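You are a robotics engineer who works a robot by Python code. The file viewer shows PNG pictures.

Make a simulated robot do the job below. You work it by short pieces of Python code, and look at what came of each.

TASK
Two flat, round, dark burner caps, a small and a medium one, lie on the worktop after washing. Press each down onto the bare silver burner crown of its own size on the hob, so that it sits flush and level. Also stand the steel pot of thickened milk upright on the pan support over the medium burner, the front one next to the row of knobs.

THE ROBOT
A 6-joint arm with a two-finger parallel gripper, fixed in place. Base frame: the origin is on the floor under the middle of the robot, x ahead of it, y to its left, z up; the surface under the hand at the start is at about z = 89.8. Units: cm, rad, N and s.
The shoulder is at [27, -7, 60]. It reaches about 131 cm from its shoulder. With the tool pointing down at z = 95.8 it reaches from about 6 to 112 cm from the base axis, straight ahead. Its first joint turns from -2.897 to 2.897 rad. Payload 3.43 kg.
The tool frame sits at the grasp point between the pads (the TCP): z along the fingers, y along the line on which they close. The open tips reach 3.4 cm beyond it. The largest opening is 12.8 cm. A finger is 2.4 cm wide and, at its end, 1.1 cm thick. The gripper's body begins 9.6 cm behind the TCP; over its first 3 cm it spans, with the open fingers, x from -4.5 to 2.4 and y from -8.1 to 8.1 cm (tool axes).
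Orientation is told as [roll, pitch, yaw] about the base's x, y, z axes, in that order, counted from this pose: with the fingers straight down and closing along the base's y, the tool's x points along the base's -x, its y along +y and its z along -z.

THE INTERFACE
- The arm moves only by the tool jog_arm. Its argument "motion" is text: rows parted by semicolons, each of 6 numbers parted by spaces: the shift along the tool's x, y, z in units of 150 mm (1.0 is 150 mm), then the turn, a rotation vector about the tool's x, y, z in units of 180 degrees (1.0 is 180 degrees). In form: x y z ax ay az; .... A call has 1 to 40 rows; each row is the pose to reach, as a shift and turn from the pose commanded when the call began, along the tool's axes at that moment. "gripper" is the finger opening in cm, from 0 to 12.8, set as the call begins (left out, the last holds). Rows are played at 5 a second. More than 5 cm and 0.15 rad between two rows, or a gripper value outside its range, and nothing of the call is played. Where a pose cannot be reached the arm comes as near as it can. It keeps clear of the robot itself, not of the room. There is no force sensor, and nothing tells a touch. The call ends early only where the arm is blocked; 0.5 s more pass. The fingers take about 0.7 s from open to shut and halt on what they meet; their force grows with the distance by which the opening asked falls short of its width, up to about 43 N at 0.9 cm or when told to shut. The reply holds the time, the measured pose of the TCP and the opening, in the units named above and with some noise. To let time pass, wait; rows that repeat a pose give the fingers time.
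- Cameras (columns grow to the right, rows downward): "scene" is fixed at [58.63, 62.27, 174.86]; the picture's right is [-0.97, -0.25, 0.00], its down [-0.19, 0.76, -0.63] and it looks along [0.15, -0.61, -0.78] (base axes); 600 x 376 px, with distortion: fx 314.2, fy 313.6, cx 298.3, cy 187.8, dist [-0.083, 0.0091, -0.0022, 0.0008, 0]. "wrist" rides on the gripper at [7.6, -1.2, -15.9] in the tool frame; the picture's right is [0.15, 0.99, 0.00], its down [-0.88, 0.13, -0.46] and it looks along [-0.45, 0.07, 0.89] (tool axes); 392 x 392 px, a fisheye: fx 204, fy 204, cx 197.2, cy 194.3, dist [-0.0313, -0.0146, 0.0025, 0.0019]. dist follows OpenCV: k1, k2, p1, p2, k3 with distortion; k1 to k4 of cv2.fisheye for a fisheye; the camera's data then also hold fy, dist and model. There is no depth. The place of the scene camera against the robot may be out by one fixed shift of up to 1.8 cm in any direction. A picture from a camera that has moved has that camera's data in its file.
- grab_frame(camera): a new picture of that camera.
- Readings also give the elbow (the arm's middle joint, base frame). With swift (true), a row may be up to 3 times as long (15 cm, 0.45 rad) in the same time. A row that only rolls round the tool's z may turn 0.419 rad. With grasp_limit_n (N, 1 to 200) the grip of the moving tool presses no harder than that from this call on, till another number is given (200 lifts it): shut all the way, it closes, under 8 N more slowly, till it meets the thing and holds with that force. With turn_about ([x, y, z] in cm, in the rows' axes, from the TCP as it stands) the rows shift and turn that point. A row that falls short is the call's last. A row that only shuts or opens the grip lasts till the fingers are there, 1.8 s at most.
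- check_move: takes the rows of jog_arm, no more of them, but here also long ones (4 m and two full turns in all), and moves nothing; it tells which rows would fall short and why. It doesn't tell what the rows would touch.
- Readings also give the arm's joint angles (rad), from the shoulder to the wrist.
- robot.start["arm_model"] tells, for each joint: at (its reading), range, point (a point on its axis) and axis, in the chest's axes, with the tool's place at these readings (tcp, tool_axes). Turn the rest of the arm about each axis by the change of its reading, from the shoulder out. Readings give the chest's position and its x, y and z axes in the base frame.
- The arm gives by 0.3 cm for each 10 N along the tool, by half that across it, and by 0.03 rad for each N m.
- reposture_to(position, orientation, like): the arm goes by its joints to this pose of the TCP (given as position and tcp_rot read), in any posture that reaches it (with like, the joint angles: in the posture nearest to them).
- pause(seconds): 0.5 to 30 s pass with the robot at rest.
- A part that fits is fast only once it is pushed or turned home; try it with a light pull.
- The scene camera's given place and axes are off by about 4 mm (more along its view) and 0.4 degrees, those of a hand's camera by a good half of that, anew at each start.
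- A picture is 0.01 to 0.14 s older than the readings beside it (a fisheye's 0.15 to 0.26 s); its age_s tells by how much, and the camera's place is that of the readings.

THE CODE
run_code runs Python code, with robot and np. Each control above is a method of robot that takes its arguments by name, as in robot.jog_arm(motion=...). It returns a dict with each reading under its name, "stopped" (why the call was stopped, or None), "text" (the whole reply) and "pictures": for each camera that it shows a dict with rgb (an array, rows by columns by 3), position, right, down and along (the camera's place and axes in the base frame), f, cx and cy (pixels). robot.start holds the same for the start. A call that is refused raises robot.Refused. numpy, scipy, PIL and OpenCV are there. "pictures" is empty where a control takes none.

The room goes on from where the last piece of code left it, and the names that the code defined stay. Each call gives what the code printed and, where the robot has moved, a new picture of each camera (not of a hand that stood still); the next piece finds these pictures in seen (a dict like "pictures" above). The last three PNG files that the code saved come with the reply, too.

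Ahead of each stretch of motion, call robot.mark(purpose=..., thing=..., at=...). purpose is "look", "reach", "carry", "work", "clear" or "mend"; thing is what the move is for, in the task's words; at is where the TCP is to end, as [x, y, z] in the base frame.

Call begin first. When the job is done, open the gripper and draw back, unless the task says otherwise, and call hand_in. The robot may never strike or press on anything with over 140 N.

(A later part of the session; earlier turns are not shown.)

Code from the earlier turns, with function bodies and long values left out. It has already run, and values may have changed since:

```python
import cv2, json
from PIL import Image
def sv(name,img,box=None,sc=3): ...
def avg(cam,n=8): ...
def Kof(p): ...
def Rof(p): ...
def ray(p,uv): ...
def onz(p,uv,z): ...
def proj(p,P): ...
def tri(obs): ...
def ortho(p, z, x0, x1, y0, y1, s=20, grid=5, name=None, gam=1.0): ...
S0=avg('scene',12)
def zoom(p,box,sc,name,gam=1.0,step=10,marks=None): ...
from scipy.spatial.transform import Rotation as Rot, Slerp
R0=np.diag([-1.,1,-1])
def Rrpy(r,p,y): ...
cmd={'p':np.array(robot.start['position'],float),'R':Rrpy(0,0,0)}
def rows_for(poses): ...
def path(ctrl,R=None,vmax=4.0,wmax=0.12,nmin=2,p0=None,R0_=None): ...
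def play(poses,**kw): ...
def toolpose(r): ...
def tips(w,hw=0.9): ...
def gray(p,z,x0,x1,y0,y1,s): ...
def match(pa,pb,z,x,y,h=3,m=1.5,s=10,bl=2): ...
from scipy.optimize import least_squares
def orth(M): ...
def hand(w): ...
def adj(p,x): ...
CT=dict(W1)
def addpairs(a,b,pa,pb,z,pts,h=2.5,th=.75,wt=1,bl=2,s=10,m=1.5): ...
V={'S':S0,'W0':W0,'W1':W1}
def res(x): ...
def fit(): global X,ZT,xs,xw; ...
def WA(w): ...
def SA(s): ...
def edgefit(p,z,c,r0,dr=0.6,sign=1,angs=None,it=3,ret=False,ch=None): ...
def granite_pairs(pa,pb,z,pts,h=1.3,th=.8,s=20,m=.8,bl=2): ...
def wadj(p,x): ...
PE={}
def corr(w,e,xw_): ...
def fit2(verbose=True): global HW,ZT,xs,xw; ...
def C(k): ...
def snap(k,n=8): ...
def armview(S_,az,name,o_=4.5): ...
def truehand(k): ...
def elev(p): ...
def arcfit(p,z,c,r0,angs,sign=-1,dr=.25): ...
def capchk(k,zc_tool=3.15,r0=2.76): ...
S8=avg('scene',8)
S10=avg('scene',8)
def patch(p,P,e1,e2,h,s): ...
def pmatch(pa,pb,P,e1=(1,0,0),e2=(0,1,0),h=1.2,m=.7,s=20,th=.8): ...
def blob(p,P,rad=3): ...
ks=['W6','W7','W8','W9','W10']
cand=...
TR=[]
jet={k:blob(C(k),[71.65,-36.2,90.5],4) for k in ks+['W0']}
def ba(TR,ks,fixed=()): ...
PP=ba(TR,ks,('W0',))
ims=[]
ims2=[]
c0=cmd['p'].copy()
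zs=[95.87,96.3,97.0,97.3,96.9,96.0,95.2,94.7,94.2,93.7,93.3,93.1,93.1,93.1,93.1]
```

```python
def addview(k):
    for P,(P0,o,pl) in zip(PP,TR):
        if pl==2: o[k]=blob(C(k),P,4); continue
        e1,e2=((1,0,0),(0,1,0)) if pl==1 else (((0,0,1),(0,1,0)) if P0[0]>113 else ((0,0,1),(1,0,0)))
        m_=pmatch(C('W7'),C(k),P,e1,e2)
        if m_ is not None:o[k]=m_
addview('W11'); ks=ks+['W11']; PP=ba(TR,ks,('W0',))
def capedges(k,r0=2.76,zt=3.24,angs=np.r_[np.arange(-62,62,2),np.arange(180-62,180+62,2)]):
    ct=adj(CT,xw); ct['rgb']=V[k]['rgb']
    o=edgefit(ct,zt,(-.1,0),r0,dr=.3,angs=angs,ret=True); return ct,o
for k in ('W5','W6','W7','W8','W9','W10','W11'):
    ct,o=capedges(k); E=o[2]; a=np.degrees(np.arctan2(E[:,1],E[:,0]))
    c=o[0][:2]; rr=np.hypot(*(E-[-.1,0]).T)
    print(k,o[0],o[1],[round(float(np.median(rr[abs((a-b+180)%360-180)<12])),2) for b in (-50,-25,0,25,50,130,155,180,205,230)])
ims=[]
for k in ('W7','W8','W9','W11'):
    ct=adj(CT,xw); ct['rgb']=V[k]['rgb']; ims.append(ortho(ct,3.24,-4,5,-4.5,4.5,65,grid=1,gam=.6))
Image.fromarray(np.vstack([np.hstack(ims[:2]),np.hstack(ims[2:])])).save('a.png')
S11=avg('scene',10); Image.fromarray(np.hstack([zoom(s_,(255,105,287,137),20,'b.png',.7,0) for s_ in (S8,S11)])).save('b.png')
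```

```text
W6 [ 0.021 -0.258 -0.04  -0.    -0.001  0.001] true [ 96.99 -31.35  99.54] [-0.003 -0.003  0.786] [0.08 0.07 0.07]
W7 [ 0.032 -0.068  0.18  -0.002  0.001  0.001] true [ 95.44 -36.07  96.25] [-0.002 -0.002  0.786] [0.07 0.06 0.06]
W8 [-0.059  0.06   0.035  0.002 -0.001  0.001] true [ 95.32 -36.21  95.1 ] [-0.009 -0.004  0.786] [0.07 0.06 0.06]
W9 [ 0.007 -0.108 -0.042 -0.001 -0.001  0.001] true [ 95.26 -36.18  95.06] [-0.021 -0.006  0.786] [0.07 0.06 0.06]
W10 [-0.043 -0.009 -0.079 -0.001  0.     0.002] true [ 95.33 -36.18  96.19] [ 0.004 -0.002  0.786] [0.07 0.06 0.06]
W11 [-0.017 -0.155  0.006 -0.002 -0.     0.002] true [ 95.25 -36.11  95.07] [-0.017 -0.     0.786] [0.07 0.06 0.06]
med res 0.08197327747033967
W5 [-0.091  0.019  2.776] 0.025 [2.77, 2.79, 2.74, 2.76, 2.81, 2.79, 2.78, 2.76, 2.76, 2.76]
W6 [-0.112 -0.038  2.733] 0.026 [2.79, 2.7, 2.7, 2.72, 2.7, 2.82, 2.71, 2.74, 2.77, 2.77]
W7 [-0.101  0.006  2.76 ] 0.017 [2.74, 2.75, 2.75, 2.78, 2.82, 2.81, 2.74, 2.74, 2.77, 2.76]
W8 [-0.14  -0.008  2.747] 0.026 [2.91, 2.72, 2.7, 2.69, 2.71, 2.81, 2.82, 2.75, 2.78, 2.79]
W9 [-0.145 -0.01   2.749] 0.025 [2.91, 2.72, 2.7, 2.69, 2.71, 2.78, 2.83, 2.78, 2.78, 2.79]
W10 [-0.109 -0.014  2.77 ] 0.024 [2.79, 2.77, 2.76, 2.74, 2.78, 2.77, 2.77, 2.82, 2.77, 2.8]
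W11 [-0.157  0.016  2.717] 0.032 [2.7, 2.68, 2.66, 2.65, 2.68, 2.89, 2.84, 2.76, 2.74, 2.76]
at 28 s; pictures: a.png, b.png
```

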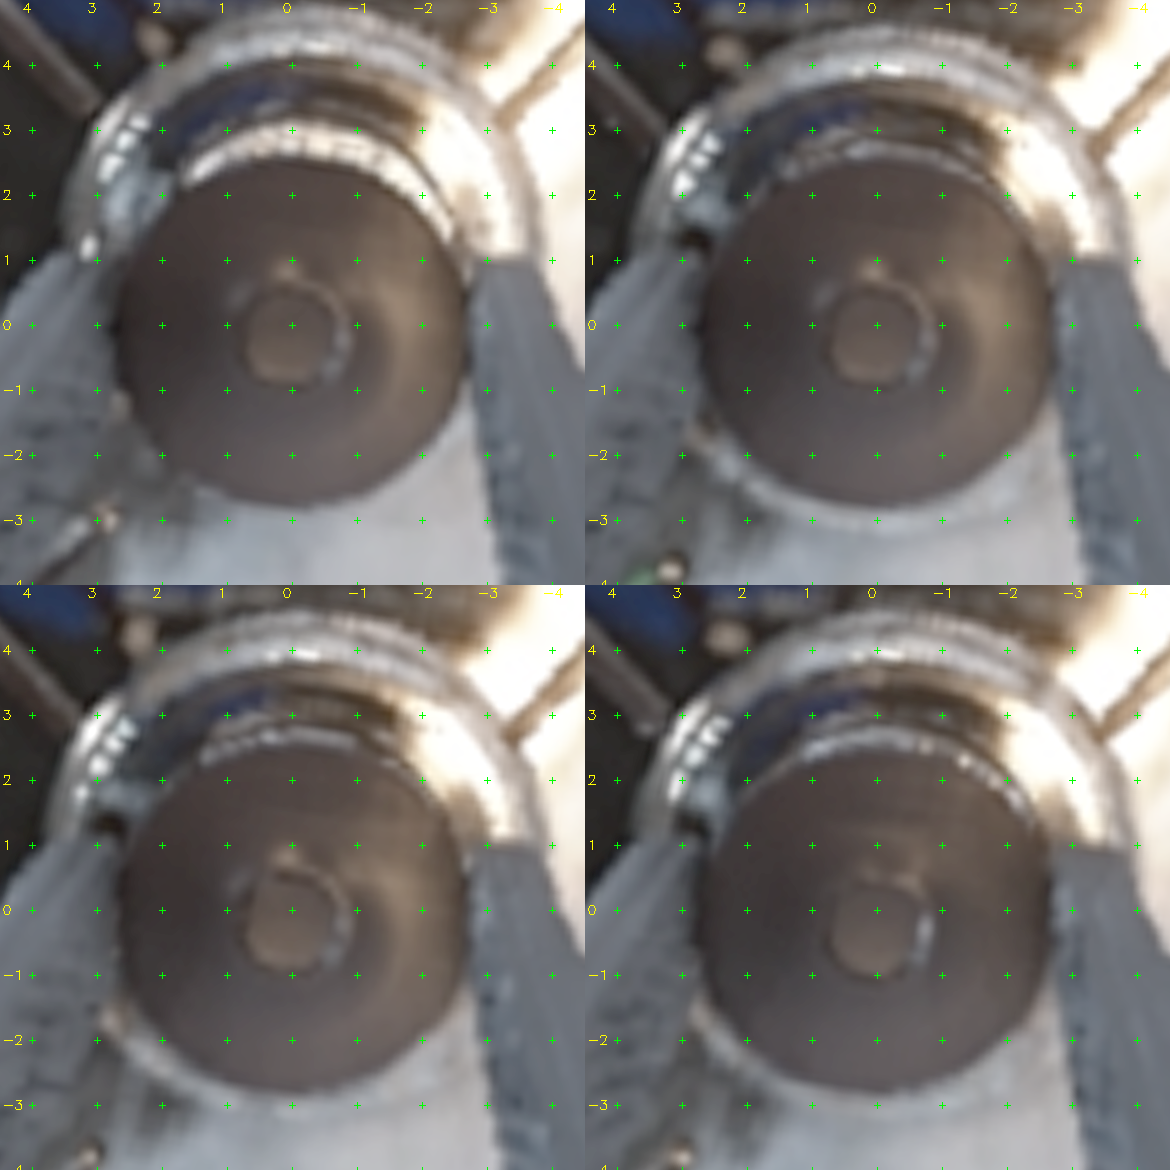

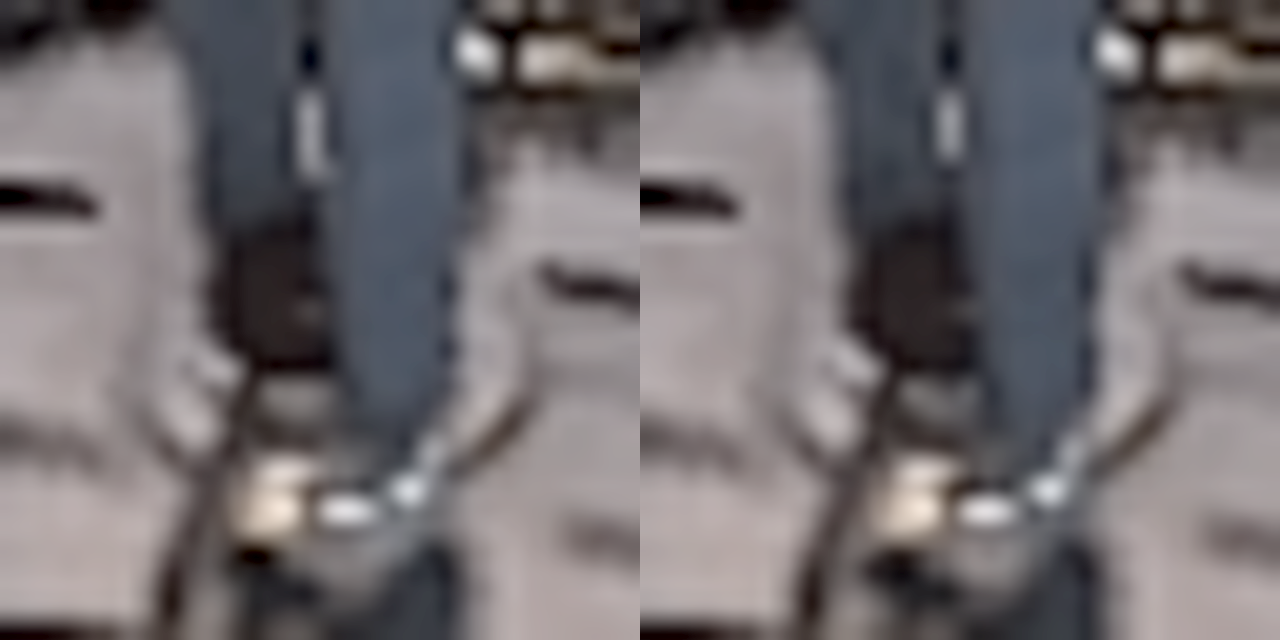

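```python
c0=cmd['p'].copy()
r=play([(np.r_[c0[:2],z],cmd['R']) for z in (93.7,94.3,94.62)])
r=play([(cmd['p'].copy(),cmd['R'])],gripper=5.1,grasp_limit_n=1)
snap('W12',10)
def show(kk,name='a.png'):
    ims=[]
    for k in kk:
        ct,o=capedges(k); E=o[2]; a=np.degrees(np.arctan2(E[:,1],E[:,0])); rr=np.hypot(*(E-[-.1,0]).T)
        print(k,o[0],o[1],[round(float(np.median(rr[abs((a-b+180)%360-180)<12])),2) for b in (-50,-25,0,25,50,130,155,180,205,230)])
        ims.append(ortho(ct,3.24,-4,5,-4.5,4.5,65,grid=1,gam=.6))
    Image.fromarray(np.hstack(ims)).save(name)
show(['W11','W12'])
```

```text
t 28.8 cmd [ 95.55 -36.34  94.62] pos [95.36, -36.16, 95.11] rot [-0.004, -0.003, 0.783] grip 5.43 stopped None
t 30.0 cmd [ 95.55 -36.34  94.62] pos [95.3, -36.06, 95.14] rot [-0.002, -0.002, 0.784] grip 5.5 stopped None
W12 hand [ 95.43 -36.08  95.28] [-0.0045 -0.0042  0.7813]
W11 [-0.157  0.016  2.717] 0.032 [2.7, 2.68, 2.66, 2.65, 2.68, 2.89, 2.84, 2.76, 2.74, 2.76]
W12 [-0.162  0.016  2.72 ] 0.033 [2.71, 2.67, 2.63, 2.65, 2.68, 2.87, 2.82, 2.75, 2.75, 2.77]
at 30 s; pictures: scene, wrist, a.png
```

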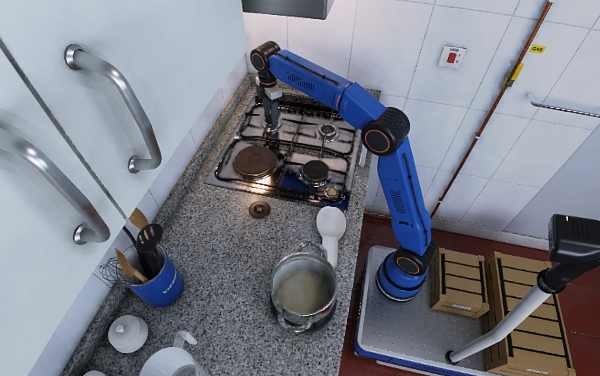

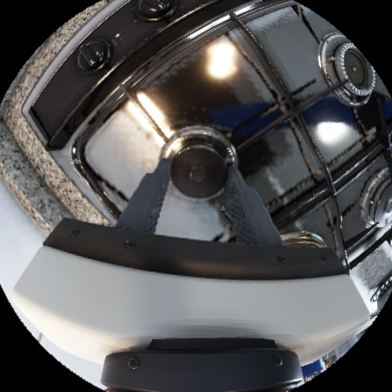

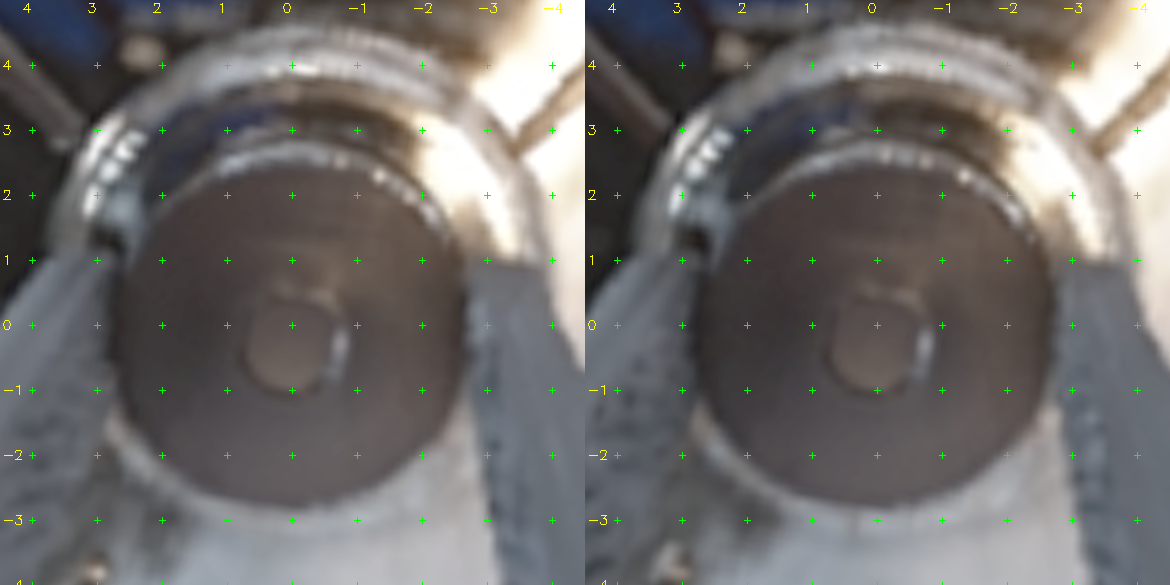

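```python
robot.mark(purpose='mend',thing='small burner cap',at=[95.4,-36.2,95.1])
r=play([(cmd['p'].copy(),cmd['R'])],gripper=6.6)
snap('W13',10)
show(['W12','W13'])
S13=avg('scene',10); Image.fromarray(np.hstack([zoom(s_,(255,105,287,137),20,'b.png',.7,0) for s_ in (S11,S13)])).save('b.png')
```

```text
t 30.7 cmd [ 95.55 -36.34  94.62] pos [95.43, -36.23, 94.81] rot [-0.002, -0.002, 0.784] grip 6.61 stopped None
W13 hand [ 95.33 -36.25  94.97] [-0.0024 -0.0022  0.7817]
W12 [-0.162  0.016  2.72 ] 0.033 [2.71, 2.67, 2.63, 2.65, 2.68, 2.87, 2.82, 2.75, 2.75, 2.77]
W13 [-0.13   0.083  2.765] 0.025 [2.91, 2.71, 2.71, 2.77, 2.78, 2.87, 2.84, 2.76, 2.73, 2.73]
at 31 s; pictures: scene, wrist, a.png, b.png
```

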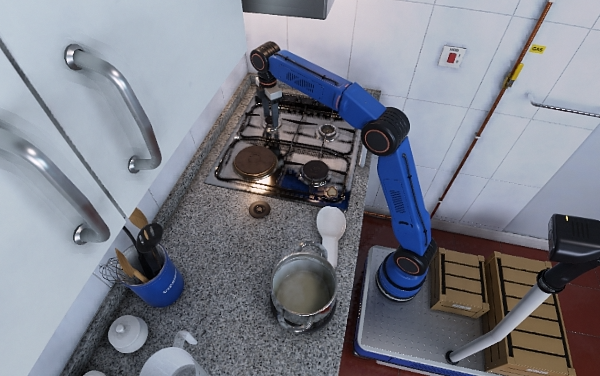

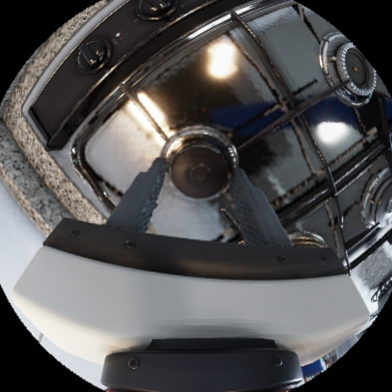

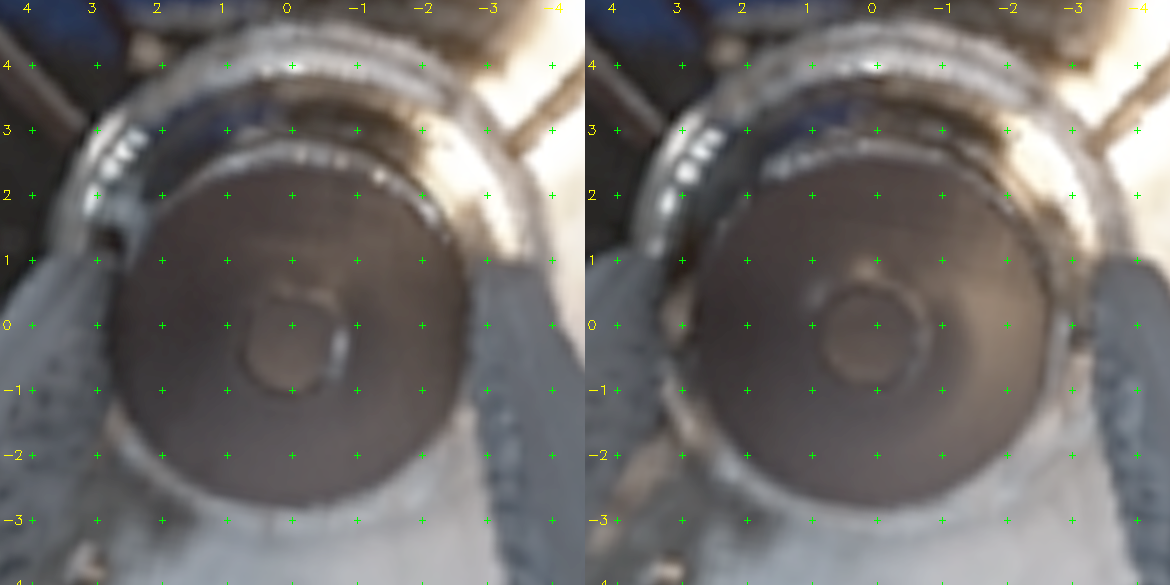

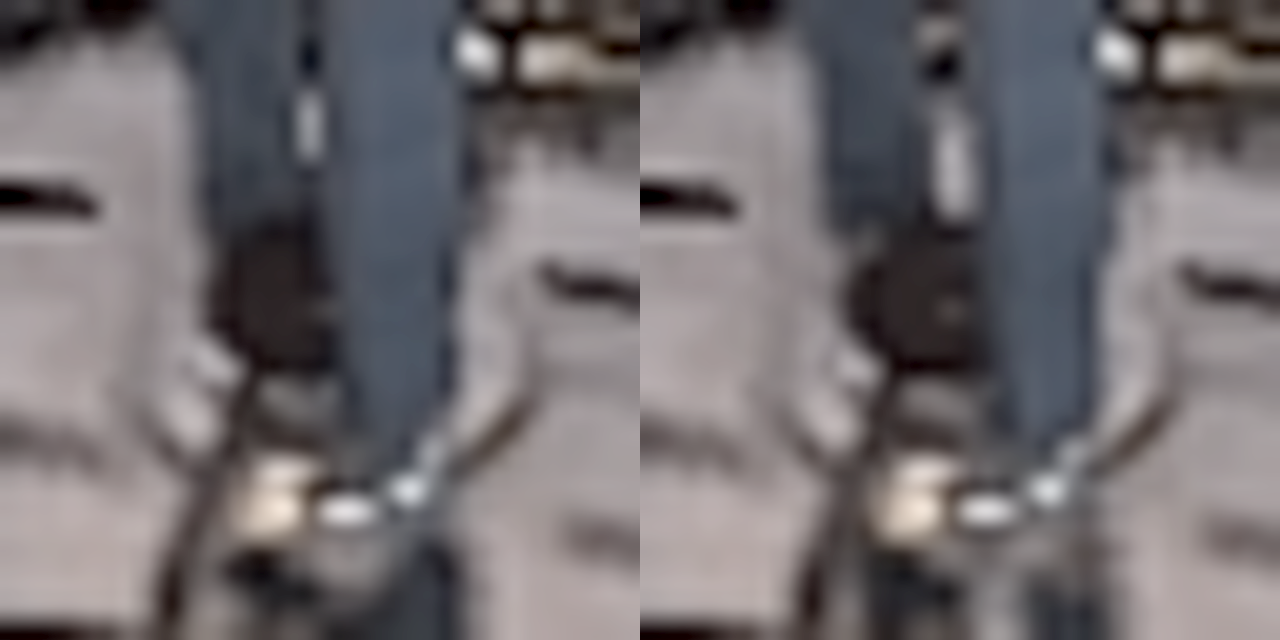

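```python
addview('W12'); addview('W13'); ks=ks+['W12','W13']; PP=ba(TR,ks,('W0',))
for z in (91.7,91.85,92.0):
    print(z,'cap W13',edgefit(C('W13'),z,(95.4,-36.15),2.76,dr=.25),'cap W8',edgefit(C('W8'),z,(95.4,-36.15),2.76,dr=.25,angs=np.r_[np.arange(-10,100,3),np.arange(180,280,3)]))
print('crown',edgefit(C('W6'),91.6,(95.5,-36.1),1.93,dr=.35)[0],arcfit(C('W7'),91.6,(95.45,-36.1),2.62,np.arange(185,280,2)),arcfit(C('W10'),91.6,(95.45,-36.1),2.62,np.arange(185,280,2)))
ims=[]
for k,z in (('W6',91.6),('W13',91.75)):
    im=ortho(C(k),z,90.4,100.4,-41.2,-31.2,65,grid=1,gam=.7)
    for rr in (2.61,2.77): cv2.circle(im,(325,325),int(rr*65),(255,0,0),1)
    ims.append(im)
Image.fromarray(np.hstack(ims)).save('a.png')
```

```text
W6 [ 0.029 -0.258 -0.019 -0.    -0.001  0.001] true [ 97.   -31.36  99.56] [-0.002 -0.003  0.785] [0.08 0.06 0.07]
W7 [ 0.037 -0.071  0.2   -0.002  0.001  0.   ] true [ 95.44 -36.07  96.27] [-0.002 -0.002  0.785] [0.07 0.06 0.06]
W8 [-0.053  0.056  0.054  0.002 -0.001  0.001] true [ 95.32 -36.22  95.12] [-0.009 -0.004  0.785] [0.06 0.06 0.05]
W9 [ 0.012 -0.111 -0.023 -0.001 -0.     0.   ] true [ 95.27 -36.18  95.08] [-0.021 -0.006  0.786] [0.06 0.06 0.05]
W10 [-0.037 -0.012 -0.06  -0.001  0.001  0.001] true [ 95.33 -36.18  96.21] [ 0.004 -0.002  0.786] [0.06 0.06 0.06]
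W11 [-0.011 -0.158  0.024 -0.002 -0.     0.002] true [ 95.26 -36.11  95.09] [-0.017  0.     0.786] [0.06 0.06 0.05]
W12 [-0.129 -0.08  -0.136  0.     0.001  0.003] true [ 95.3  -36.16  95.14] [-0.004 -0.004  0.784] [0.07 0.06 0.06]
W13 [ 0.054  0.066  0.    -0.    -0.002  0.002] true [ 95.38 -36.18  94.97] [-0.004 -0.003  0.783] [0.07 0.06 0.05]
med res 0.09503250486316356
91.7 cap W13 (array([ 95.445, -36.023,   2.781]), 0.034) cap W8 (array([ 95.496, -36.078,   2.777]), 0.026)
91.85 cap W13 (array([ 95.411, -36.071,   2.759]), 0.035) cap W8 (array([ 95.461, -36.124,   2.755]), 0.025)
92.0 cap W13 (array([ 95.377, -36.118,   2.736]), 0.034) cap W8 (array([ 95.426, -36.171,   2.732]), 0.025)
crown [ 95.44  -36.169   1.937] (array([ 95.386, -36.234]), np.float64(0.016)) (array([ 95.369, -36.245]), np.float64(0.017))
at 31 s; pictures: a.png
```

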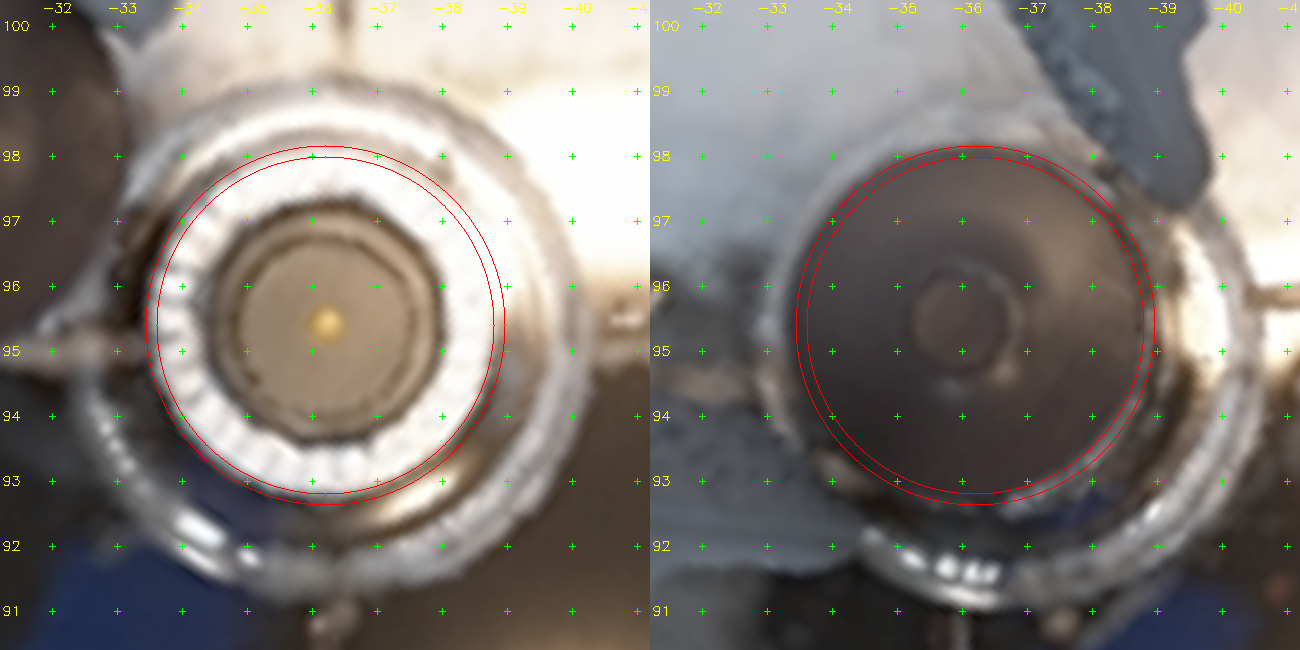

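```python
robot.mark(purpose='work',thing='press the small burner cap home',at=[95.4,-36.15,95.8])
c0=cmd['p'].copy(); xy=c0[:2]+[0.03,0.03]
r=play([(np.r_[xy,z],cmd['R']) for z in (95.1,95.9,96.4)])
r=play([(np.r_[xy,z],cmd['R']) for z in (96.4,96.3,96.0,95.6,95.2,94.8,94.45,94.3,94.3,94.3)],gripper=0.8,grasp_limit_n=200)
snap('W14',10); addview('W14'); ks=ks+['W14']; PP=ba(TR,ks,('W0',))
angs=np.r_[np.arange(175,300,3),np.arange(-60,0,3)]
for k in ('W13','W14'):
    print(k,arcfit(C(k),91.75,(95.42,-36.1),2.77,np.arange(150,300,3),sign=1))
ims=[]
for k,z in (('W13',91.75),('W14',91.75)):
    im=ortho(C(k),z,90.4,100.4,-41.2,-31.2,65,grid=1,gam=.7)
    for rr in (2.77,): cv2.circle(im,(325,325),int(rr*65),(255,0,0),1)
    ims.append(im)
Image.fromarray(np.hstack(ims)).save('a.png')
```

```text
t 31.8 cmd [ 95.58 -36.31  96.4 ] pos [95.41, -36.2, 96.73] rot [-0.002, -0.002, 0.784] grip 6.61 stopped None
t 34.9 cmd [ 95.58 -36.31  94.3 ] pos [95.45, -36.1, 95.82] rot [-0.004, -0.002, 0.784] grip 0.84 stopped None
W14 hand [ 95.41 -36.11  95.85] [-0.0039 -0.0041  0.7819]
W6 [ 0.036 -0.255 -0.019 -0.    -0.001  0.   ] true [ 97.01 -31.35  99.56] [-0.003 -0.003  0.785] [0.08 0.06 0.06]
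W7 [ 0.046 -0.067  0.198 -0.002  0.001  0.   ] true [ 95.45 -36.07  96.26] [-0.002 -0.002  0.785] [0.07 0.05 0.06]
W8 [-0.045  0.06   0.052  0.002 -0.001  0.001] true [ 95.33 -36.21  95.11] [-0.009 -0.004  0.785] [0.06 0.05 0.05]
W9 [ 0.02  -0.107 -0.025 -0.001 -0.001  0.   ] true [ 95.28 -36.18  95.07] [-0.021 -0.006  0.785] [0.06 0.05 0.05]
W10 [-0.029 -0.008 -0.061 -0.001  0.     0.001] true [ 95.34 -36.18  96.21] [ 0.004 -0.002  0.786] [0.06 0.05 0.05]
W11 [-0.003 -0.154  0.022 -0.002 -0.     0.002] true [ 95.27 -36.11  95.09] [-0.017 -0.     0.786] [0.06 0.05 0.05]
W12 [-0.12  -0.077 -0.138  0.     0.001  0.003] true [ 95.31 -36.16  95.14] [-0.004 -0.004  0.784] [0.07 0.05 0.05]
W13 [ 0.063  0.069 -0.002 -0.    -0.002  0.002] true [ 95.39 -36.18  94.97] [-0.004 -0.003  0.783] [0.06 0.05 0.05]
W14 [-0.065 -0.024  0.009 -0.001  0.001  0.001] true [ 95.34 -36.14  95.86] [-0.004 -0.003  0.783] [0.06 0.05 0.05]
med res 0.09872251028966161
W13 (array([ 95.514, -36.182]), np.float64(0.062))
W14 (array([ 95.503, -36.152]), np.float64(0.048))
at 35 s; pictures: scene, wrist, a.png
```

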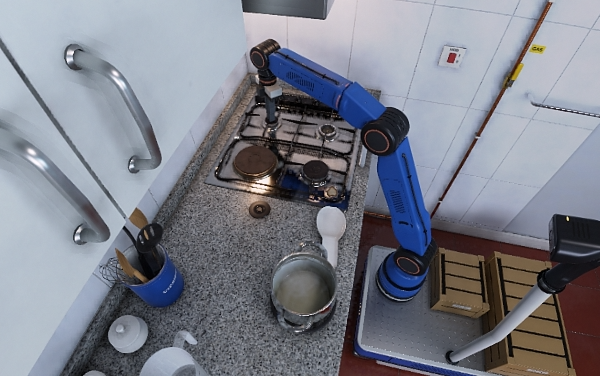

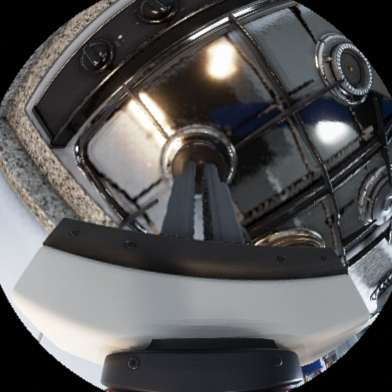

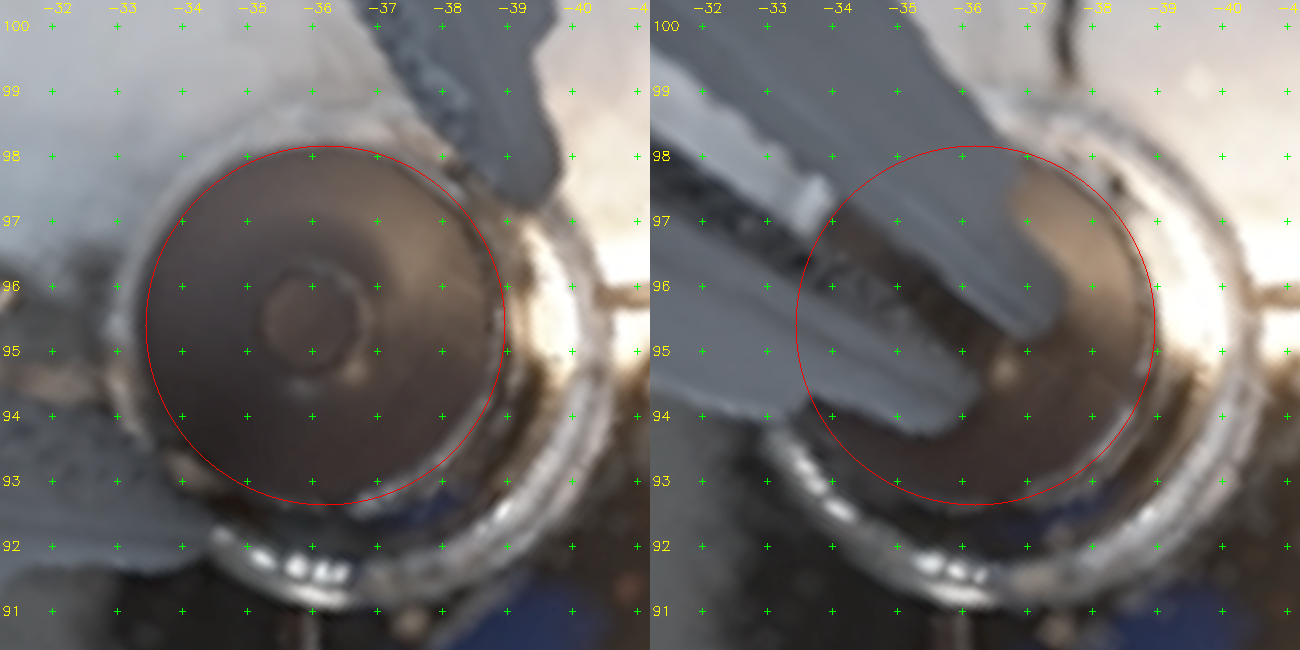

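```python
robot.mark(purpose='work',thing='light pull on the small burner cap',at=[95.4,-36.15,96.3])
xy=cmd['p'][:2].copy()
r=play([(np.r_[xy,z],cmd['R']) for z in (95.0,95.8,96.3)])
r=play([(np.r_[xy,z],cmd['R']) for z in (96.3,96.3,96.3,96.1,95.5,94.9,94.62)],gripper=6.6)
snap('W15',10)
show(['W13','W15'])
```

```text
t 36.5 cmd [ 95.58 -36.31  96.3 ] pos [95.32, -36.3, 96.6] rot [0.001, -0.001, 0.783] grip 0.84 stopped None
t 39.7 cmd [ 95.58 -36.31  94.62] pos [95.43, -36.27, 94.83] rot [0.006, -0.003, 0.784] grip 6.64 stopped None
W15 hand [ 95.4  -36.28  94.95] [ 0.0038 -0.0016  0.7793]
W13 [-0.13   0.083  2.765] 0.025 [2.91, 2.71, 2.71, 2.77, 2.78, 2.87, 2.84, 2.76, 2.73, 2.73]
W15 [-0.209  0.187  2.752] 0.017 [2.75, 2.55, 2.64, 2.72, 2.79, 2.99, 2.92, 2.83, 2.75, 2.71]
at 40 s; pictures: scene, wrist, a.png
```

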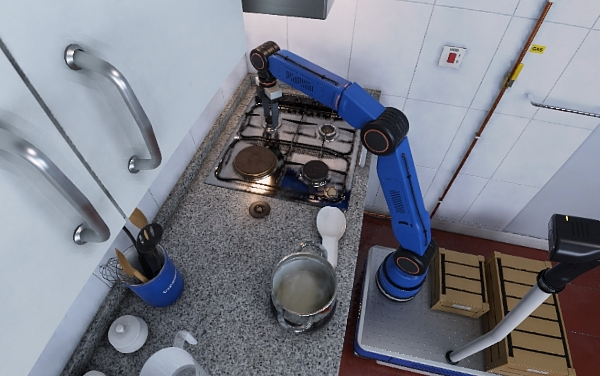

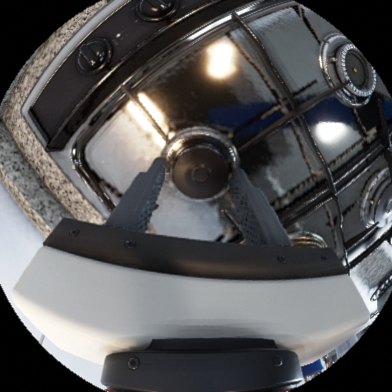

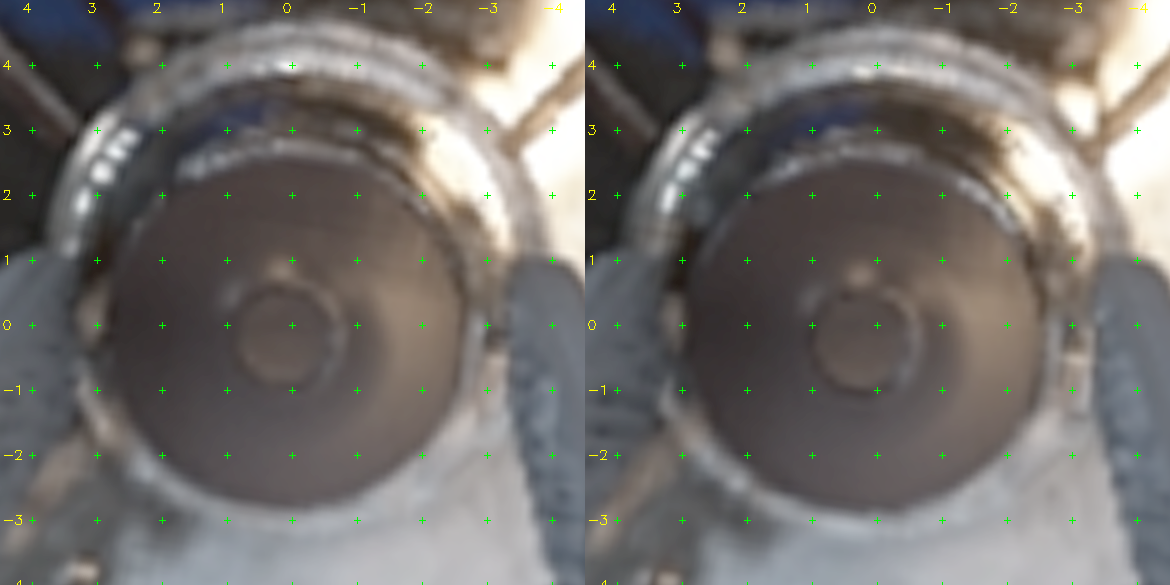

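```python
addview('W15'); ks=ks+['W15']; PP=ba(TR,ks,('W0',))
for k in ('W13','W15'):
    print(k,edgefit(C(k),91.85,(95.4,-36.1),2.76,dr=.3))
print('crown',edgefit(C('W6'),91.6,(95.5,-36.1),1.93,dr=.35)[0],arcfit(C('W7'),91.6,(95.45,-36.1),2.62,np.arange(185,280,2)),arcfit(C('W10'),91.6,(95.45,-36.1),2.62,np.arange(185,280,2)))
ims=[]
for k,z in (('W13',91.6),('W15',91.6)):
    im=ortho(C(k),z,90.4,100.4,-41.2,-31.2,65,grid=1,gam=.7)
    for rr in (2.61,): cv2.circle(im,(325,325),int(rr*65),(255,0,0),1)
    ims.append(im)
Image.fromarray(np.hstack(ims)).save('a.png')
```

```text
W6 [ 0.034 -0.252 -0.027 -0.    -0.001  0.   ] true [ 97.01 -31.35  99.56] [-0.002 -0.003  0.785] [0.08 0.06 0.06]
W7 [ 0.044 -0.063  0.191 -0.002  0.001 -0.   ] true [ 95.45 -36.07  96.26] [-0.002 -0.002  0.785] [0.06 0.05 0.05]
W8 [-0.046  0.065  0.045  0.002 -0.001  0.   ] true [ 95.33 -36.21  95.11] [-0.009 -0.004  0.785] [0.06 0.05 0.05]
W9 [ 0.019 -0.102 -0.031 -0.001 -0.001 -0.   ] true [ 95.28 -36.17  95.07] [-0.021 -0.006  0.785] [0.06 0.05 0.05]
W10 [-0.031 -0.004 -0.069 -0.001  0.001  0.001] true [ 95.34 -36.18  96.2 ] [ 0.004 -0.002  0.785] [0.06 0.05 0.05]
W11 [-0.004 -0.149  0.016 -0.002 -0.     0.001] true [ 95.27 -36.1   95.08] [-0.017  0.     0.785] [0.06 0.05 0.05]
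W12 [-0.122 -0.072 -0.145  0.     0.001  0.002] true [ 95.31 -36.15  95.13] [-0.004 -0.004  0.784] [0.06 0.05 0.05]
W13 [ 0.061  0.074 -0.009 -0.    -0.002  0.001] true [ 95.39 -36.17  94.97] [-0.004 -0.003  0.783] [0.06 0.05 0.05]
W14 [-0.067 -0.02   0.002 -0.001  0.001  0.001] true [ 95.34 -36.13  95.85] [-0.004 -0.003  0.783] [0.06 0.05 0.05]
W15 [ 0.01  -0.032  0.054 -0.    -0.001  0.003] true [ 95.41 -36.32  95.  ] [ 0.003 -0.002  0.783] [0.06 0.05 0.05]
med res 0.10149674610339332
W13 (array([ 95.417, -36.065,   2.757]), 0.034)
W15 (array([ 95.415, -36.07 ,   2.756]), 0.041)
crown [ 95.443 -36.162   1.937] (array([ 95.393, -36.227]), np.float64(0.016)) (array([ 95.375, -36.239]), np.float64(0.014))
at 40 s; pictures: a.png
```

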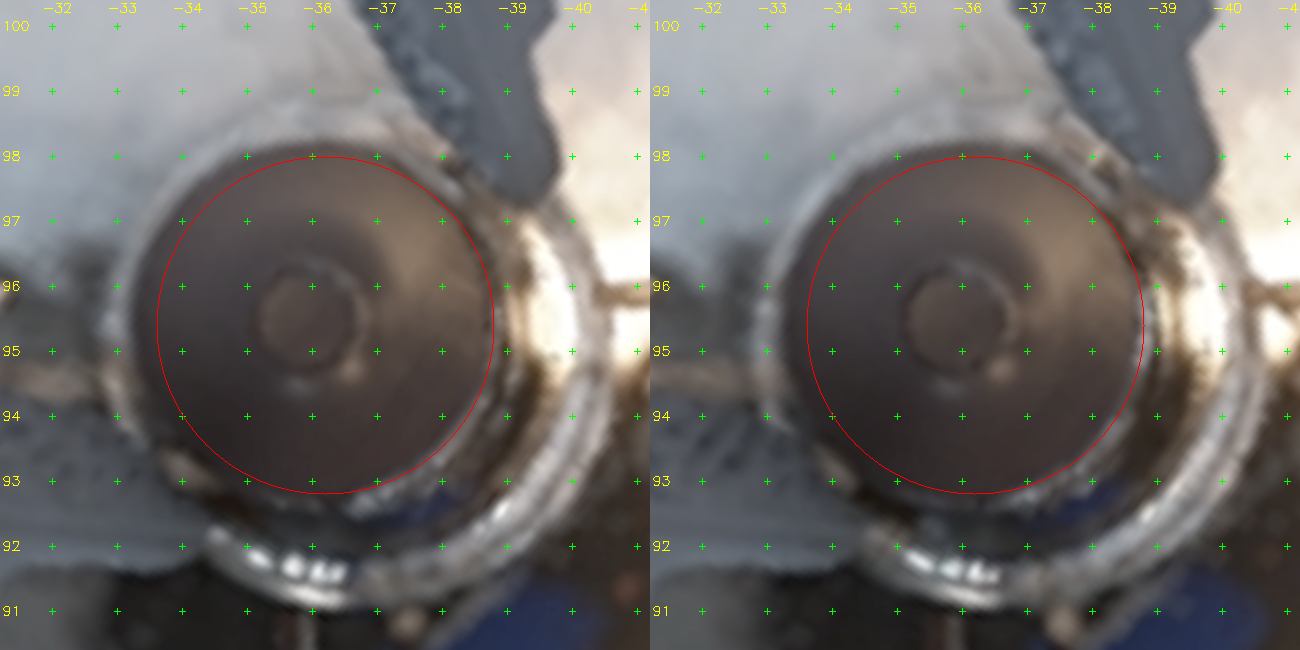

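```python
c0=cmd['p']+[0,0.13,0]
r=play([(c0,cmd['R'])]*4,gripper=5.15,grasp_limit_n=2)
snap('W16',8); show(['W15','W16'],'b.png')
if r['grip_width']<5.75:
    r=play([(c0+[0,0,dz],cmd['R']) for dz in (.15,.4,.7,1.0,1.2)])
    snap('W17',8); show(['W16','W17'])
```

```text
t 41.5 cmd [ 95.58 -36.18  94.62] pos [95.75, -36.32, 95.01] rot [-0.016, 0.0, 0.781] grip 6.02 stopped None
W16 hand [ 95.62 -36.4   94.92] [-0.0168 -0.0026  0.7799]
W15 [-0.209  0.187  2.752] 0.017 [2.75, 2.55, 2.64, 2.72, 2.79, 2.99, 2.92, 2.83, 2.75, 2.71]
W16 [-0.115  0.114  2.775] 0.025 [2.7, 2.7, 2.73, 2.81, 2.84, 2.94, 2.86, 2.77, 2.71, 2.71]
at 42 s; pictures: scene, wrist, b.png
```

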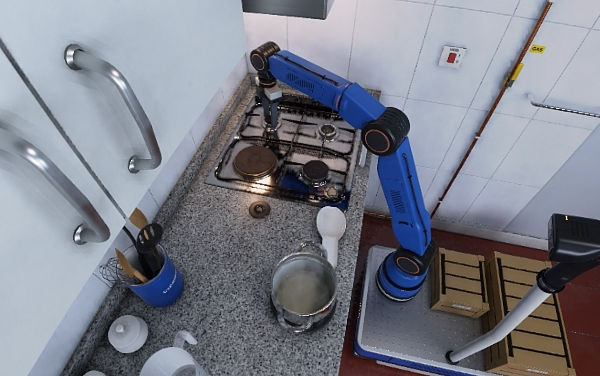

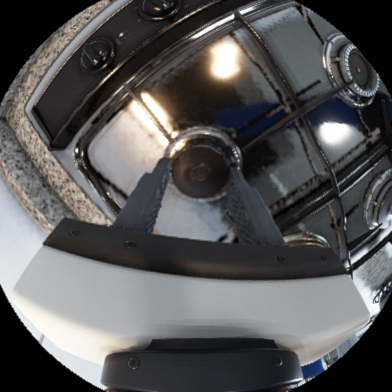

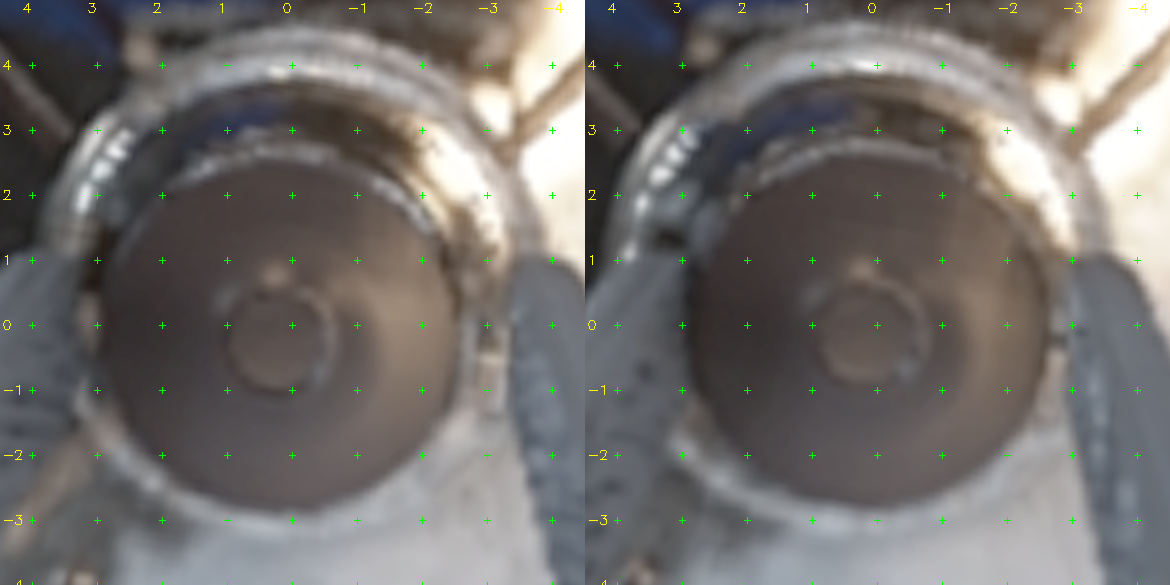

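```python
addview('W16'); ks=ks+['W16']; PP=ba(TR,ks,('W0',))
for k in ('W15','W16'):
    print(k,edgefit(C(k),91.85,(95.5,-36.2),2.76,dr=.4))
ims=[]
for k,z in (('W6',91.5),('W14',91.5),('W16',91.85)):
    im=ortho(C(k),z,90.4,100.4,-41.2,-31.2,48,grid=1,gam=1.6 if k!='W16' else .7)
    for rr in (2.77,): cv2.circle(im,(240,240),int(rr*48),(255,0,0),1)
    ims.append(im)
Image.fromarray(np.hstack(ims)).save('a.png')
Image.fromarray(np.hstack([zoom(V[k],(305,25,385,115),8,'b.png',.8,0) for k in ('W7','W14')])).save('b.png')
```

```text
W6 [ 0.033 -0.255 -0.028  0.    -0.001  0.   ] true [ 97.   -31.35  99.56] [-0.002 -0.003  0.785] [0.08 0.06 0.06]
W7 [ 0.044 -0.065  0.189 -0.002  0.001 -0.   ] true [ 95.45 -36.07  96.26] [-0.002 -0.002  0.785] [0.06 0.05 0.05]
W8 [-0.047  0.063  0.043  0.002 -0.001  0.   ] true [ 95.33 -36.21  95.11] [-0.009 -0.004  0.785] [0.06 0.05 0.05]
W9 [ 0.018 -0.104 -0.033 -0.001 -0.    -0.   ] true [ 95.27 -36.18  95.07] [-0.021 -0.006  0.785] [0.06 0.05 0.05]
W10 [-0.031 -0.006 -0.07  -0.001  0.001  0.001] true [ 95.34 -36.18  96.2 ] [ 0.004 -0.002  0.785] [0.06 0.05 0.05]
W11 [-0.005 -0.151  0.014 -0.002  0.     0.001] true [ 95.27 -36.1   95.08] [-0.017  0.     0.785] [0.06 0.05 0.05]
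W12 [-0.123 -0.074 -0.146  0.     0.001  0.002] true [ 95.31 -36.15  95.13] [-0.004 -0.004  0.783] [0.06 0.05 0.05]
W13 [ 0.061  0.072 -0.01  -0.    -0.002  0.001] true [ 95.39 -36.18  94.96] [-0.004 -0.003  0.783] [0.06 0.05 0.05]
W14 [-0.068 -0.022  0.    -0.001  0.001  0.001] true [ 95.34 -36.13  95.85] [-0.004 -0.003  0.783] [0.06 0.05 0.05]
W15 [ 0.01  -0.034  0.053 -0.    -0.001  0.003] true [ 95.41 -36.32  95.  ] [ 0.003 -0.002  0.783] [0.06 0.05 0.05]
W16 [ 0.006  0.013  0.011 -0.    -0.     0.001] true [ 95.63 -36.39  94.93] [-0.017 -0.003  0.781] [0.06 0.05 0.05]
med res 0.10589352290099655
W15 (array([ 95.417, -36.074,   2.757]), 0.045)
W16 (array([ 95.637, -36.302,   2.763]), 0.029)
at 42 s; pictures: a.png, b.png
```

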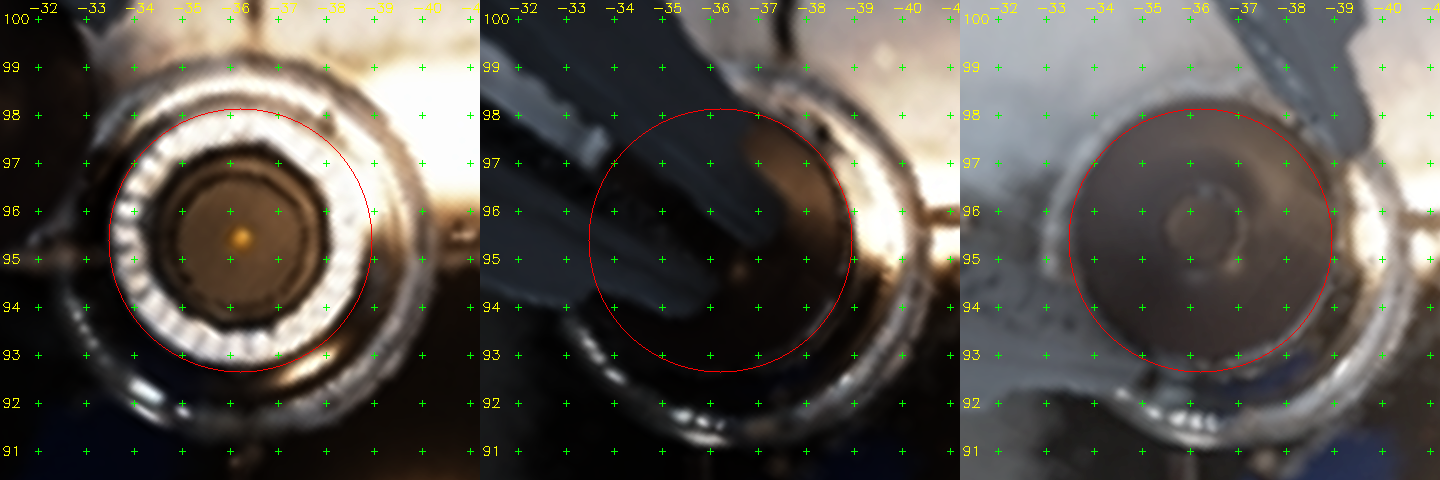

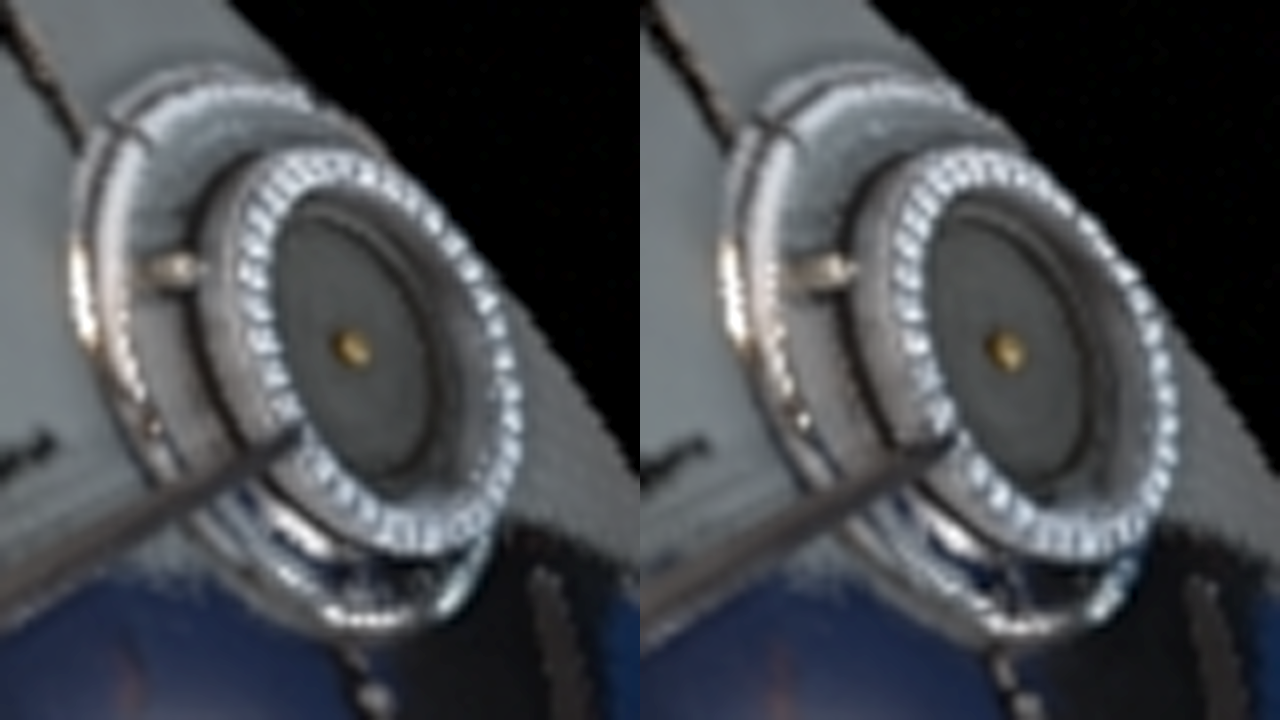

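```python
robot.mark(purpose='mend',thing='small burner cap',at=[95.45,-36.2,95.1])
c0=np.r_[cmd['p'][:2]+[0.05,-0.08],94.82]
r=play([(c0,cmd['R'])]*4)
snap('W17',8); addview('W17'); ks=['W6','W7','W10','W13','W15','W16','W17']; PP=ba(TR,ks,('W0',))
print(edgefit(C('W17'),91.85,(95.5,-36.2),2.76,dr=.4))
show(['W16','W17'])
```

```text
t 43.9 cmd [ 95.63 -36.26  94.82] pos [95.76, -36.34, 95.04] rot [-0.003, -0.001, 0.784] grip 6.03 stopped None
W17 hand [ 95.62 -36.35  95.03] [-0.0034 -0.0047  0.78  ]
W6 [ 0.013 -0.29  -0.032  0.    -0.001  0.   ] true [ 96.99 -31.39  99.55] [-0.002 -0.003  0.785] [0.08 0.06 0.07]
W7 [ 0.024 -0.097  0.186 -0.002  0.001 -0.   ] true [ 95.43 -36.1   96.25] [-0.002 -0.002  0.785] [0.07 0.05 0.06]
W10 [-0.052 -0.037 -0.073 -0.001  0.001  0.001] true [ 95.32 -36.21  96.2 ] [ 0.004 -0.002  0.786] [0.07 0.05 0.06]
W13 [ 0.039  0.041 -0.012 -0.    -0.002  0.001] true [ 95.37 -36.21  94.96] [-0.004 -0.003  0.783] [0.06 0.05 0.06]
W15 [-0.01  -0.065  0.05  -0.    -0.001  0.003] true [ 95.39 -36.35  95.  ] [ 0.003 -0.002  0.783] [0.06 0.05 0.06]
W16 [-0.014 -0.018  0.008 -0.    -0.     0.001] true [ 95.61 -36.42  94.93] [-0.017 -0.002  0.781] [0.06 0.05 0.06]
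W17 [-0.061 -0.03  -0.059 -0.002 -0.     0.002] true [ 95.56 -36.38  94.97] [-0.005 -0.004  0.782] [0.07 0.05 0.06]
med res 0.11332174952940477
(array([ 95.677, -36.349,   2.758]), 0.025)
W16 [-0.115  0.114  2.775] 0.025 [2.7, 2.7, 2.73, 2.81, 2.84, 2.94, 2.86, 2.77, 2.71, 2.71]
W17 [-0.136 -0.033  2.77 ] 0.025 [2.79, 2.72, 2.71, 2.74, 2.75, 2.76, 2.82, 2.76, 2.83, 2.81]
at 48 s; pictures: scene, wrist, a.png
```

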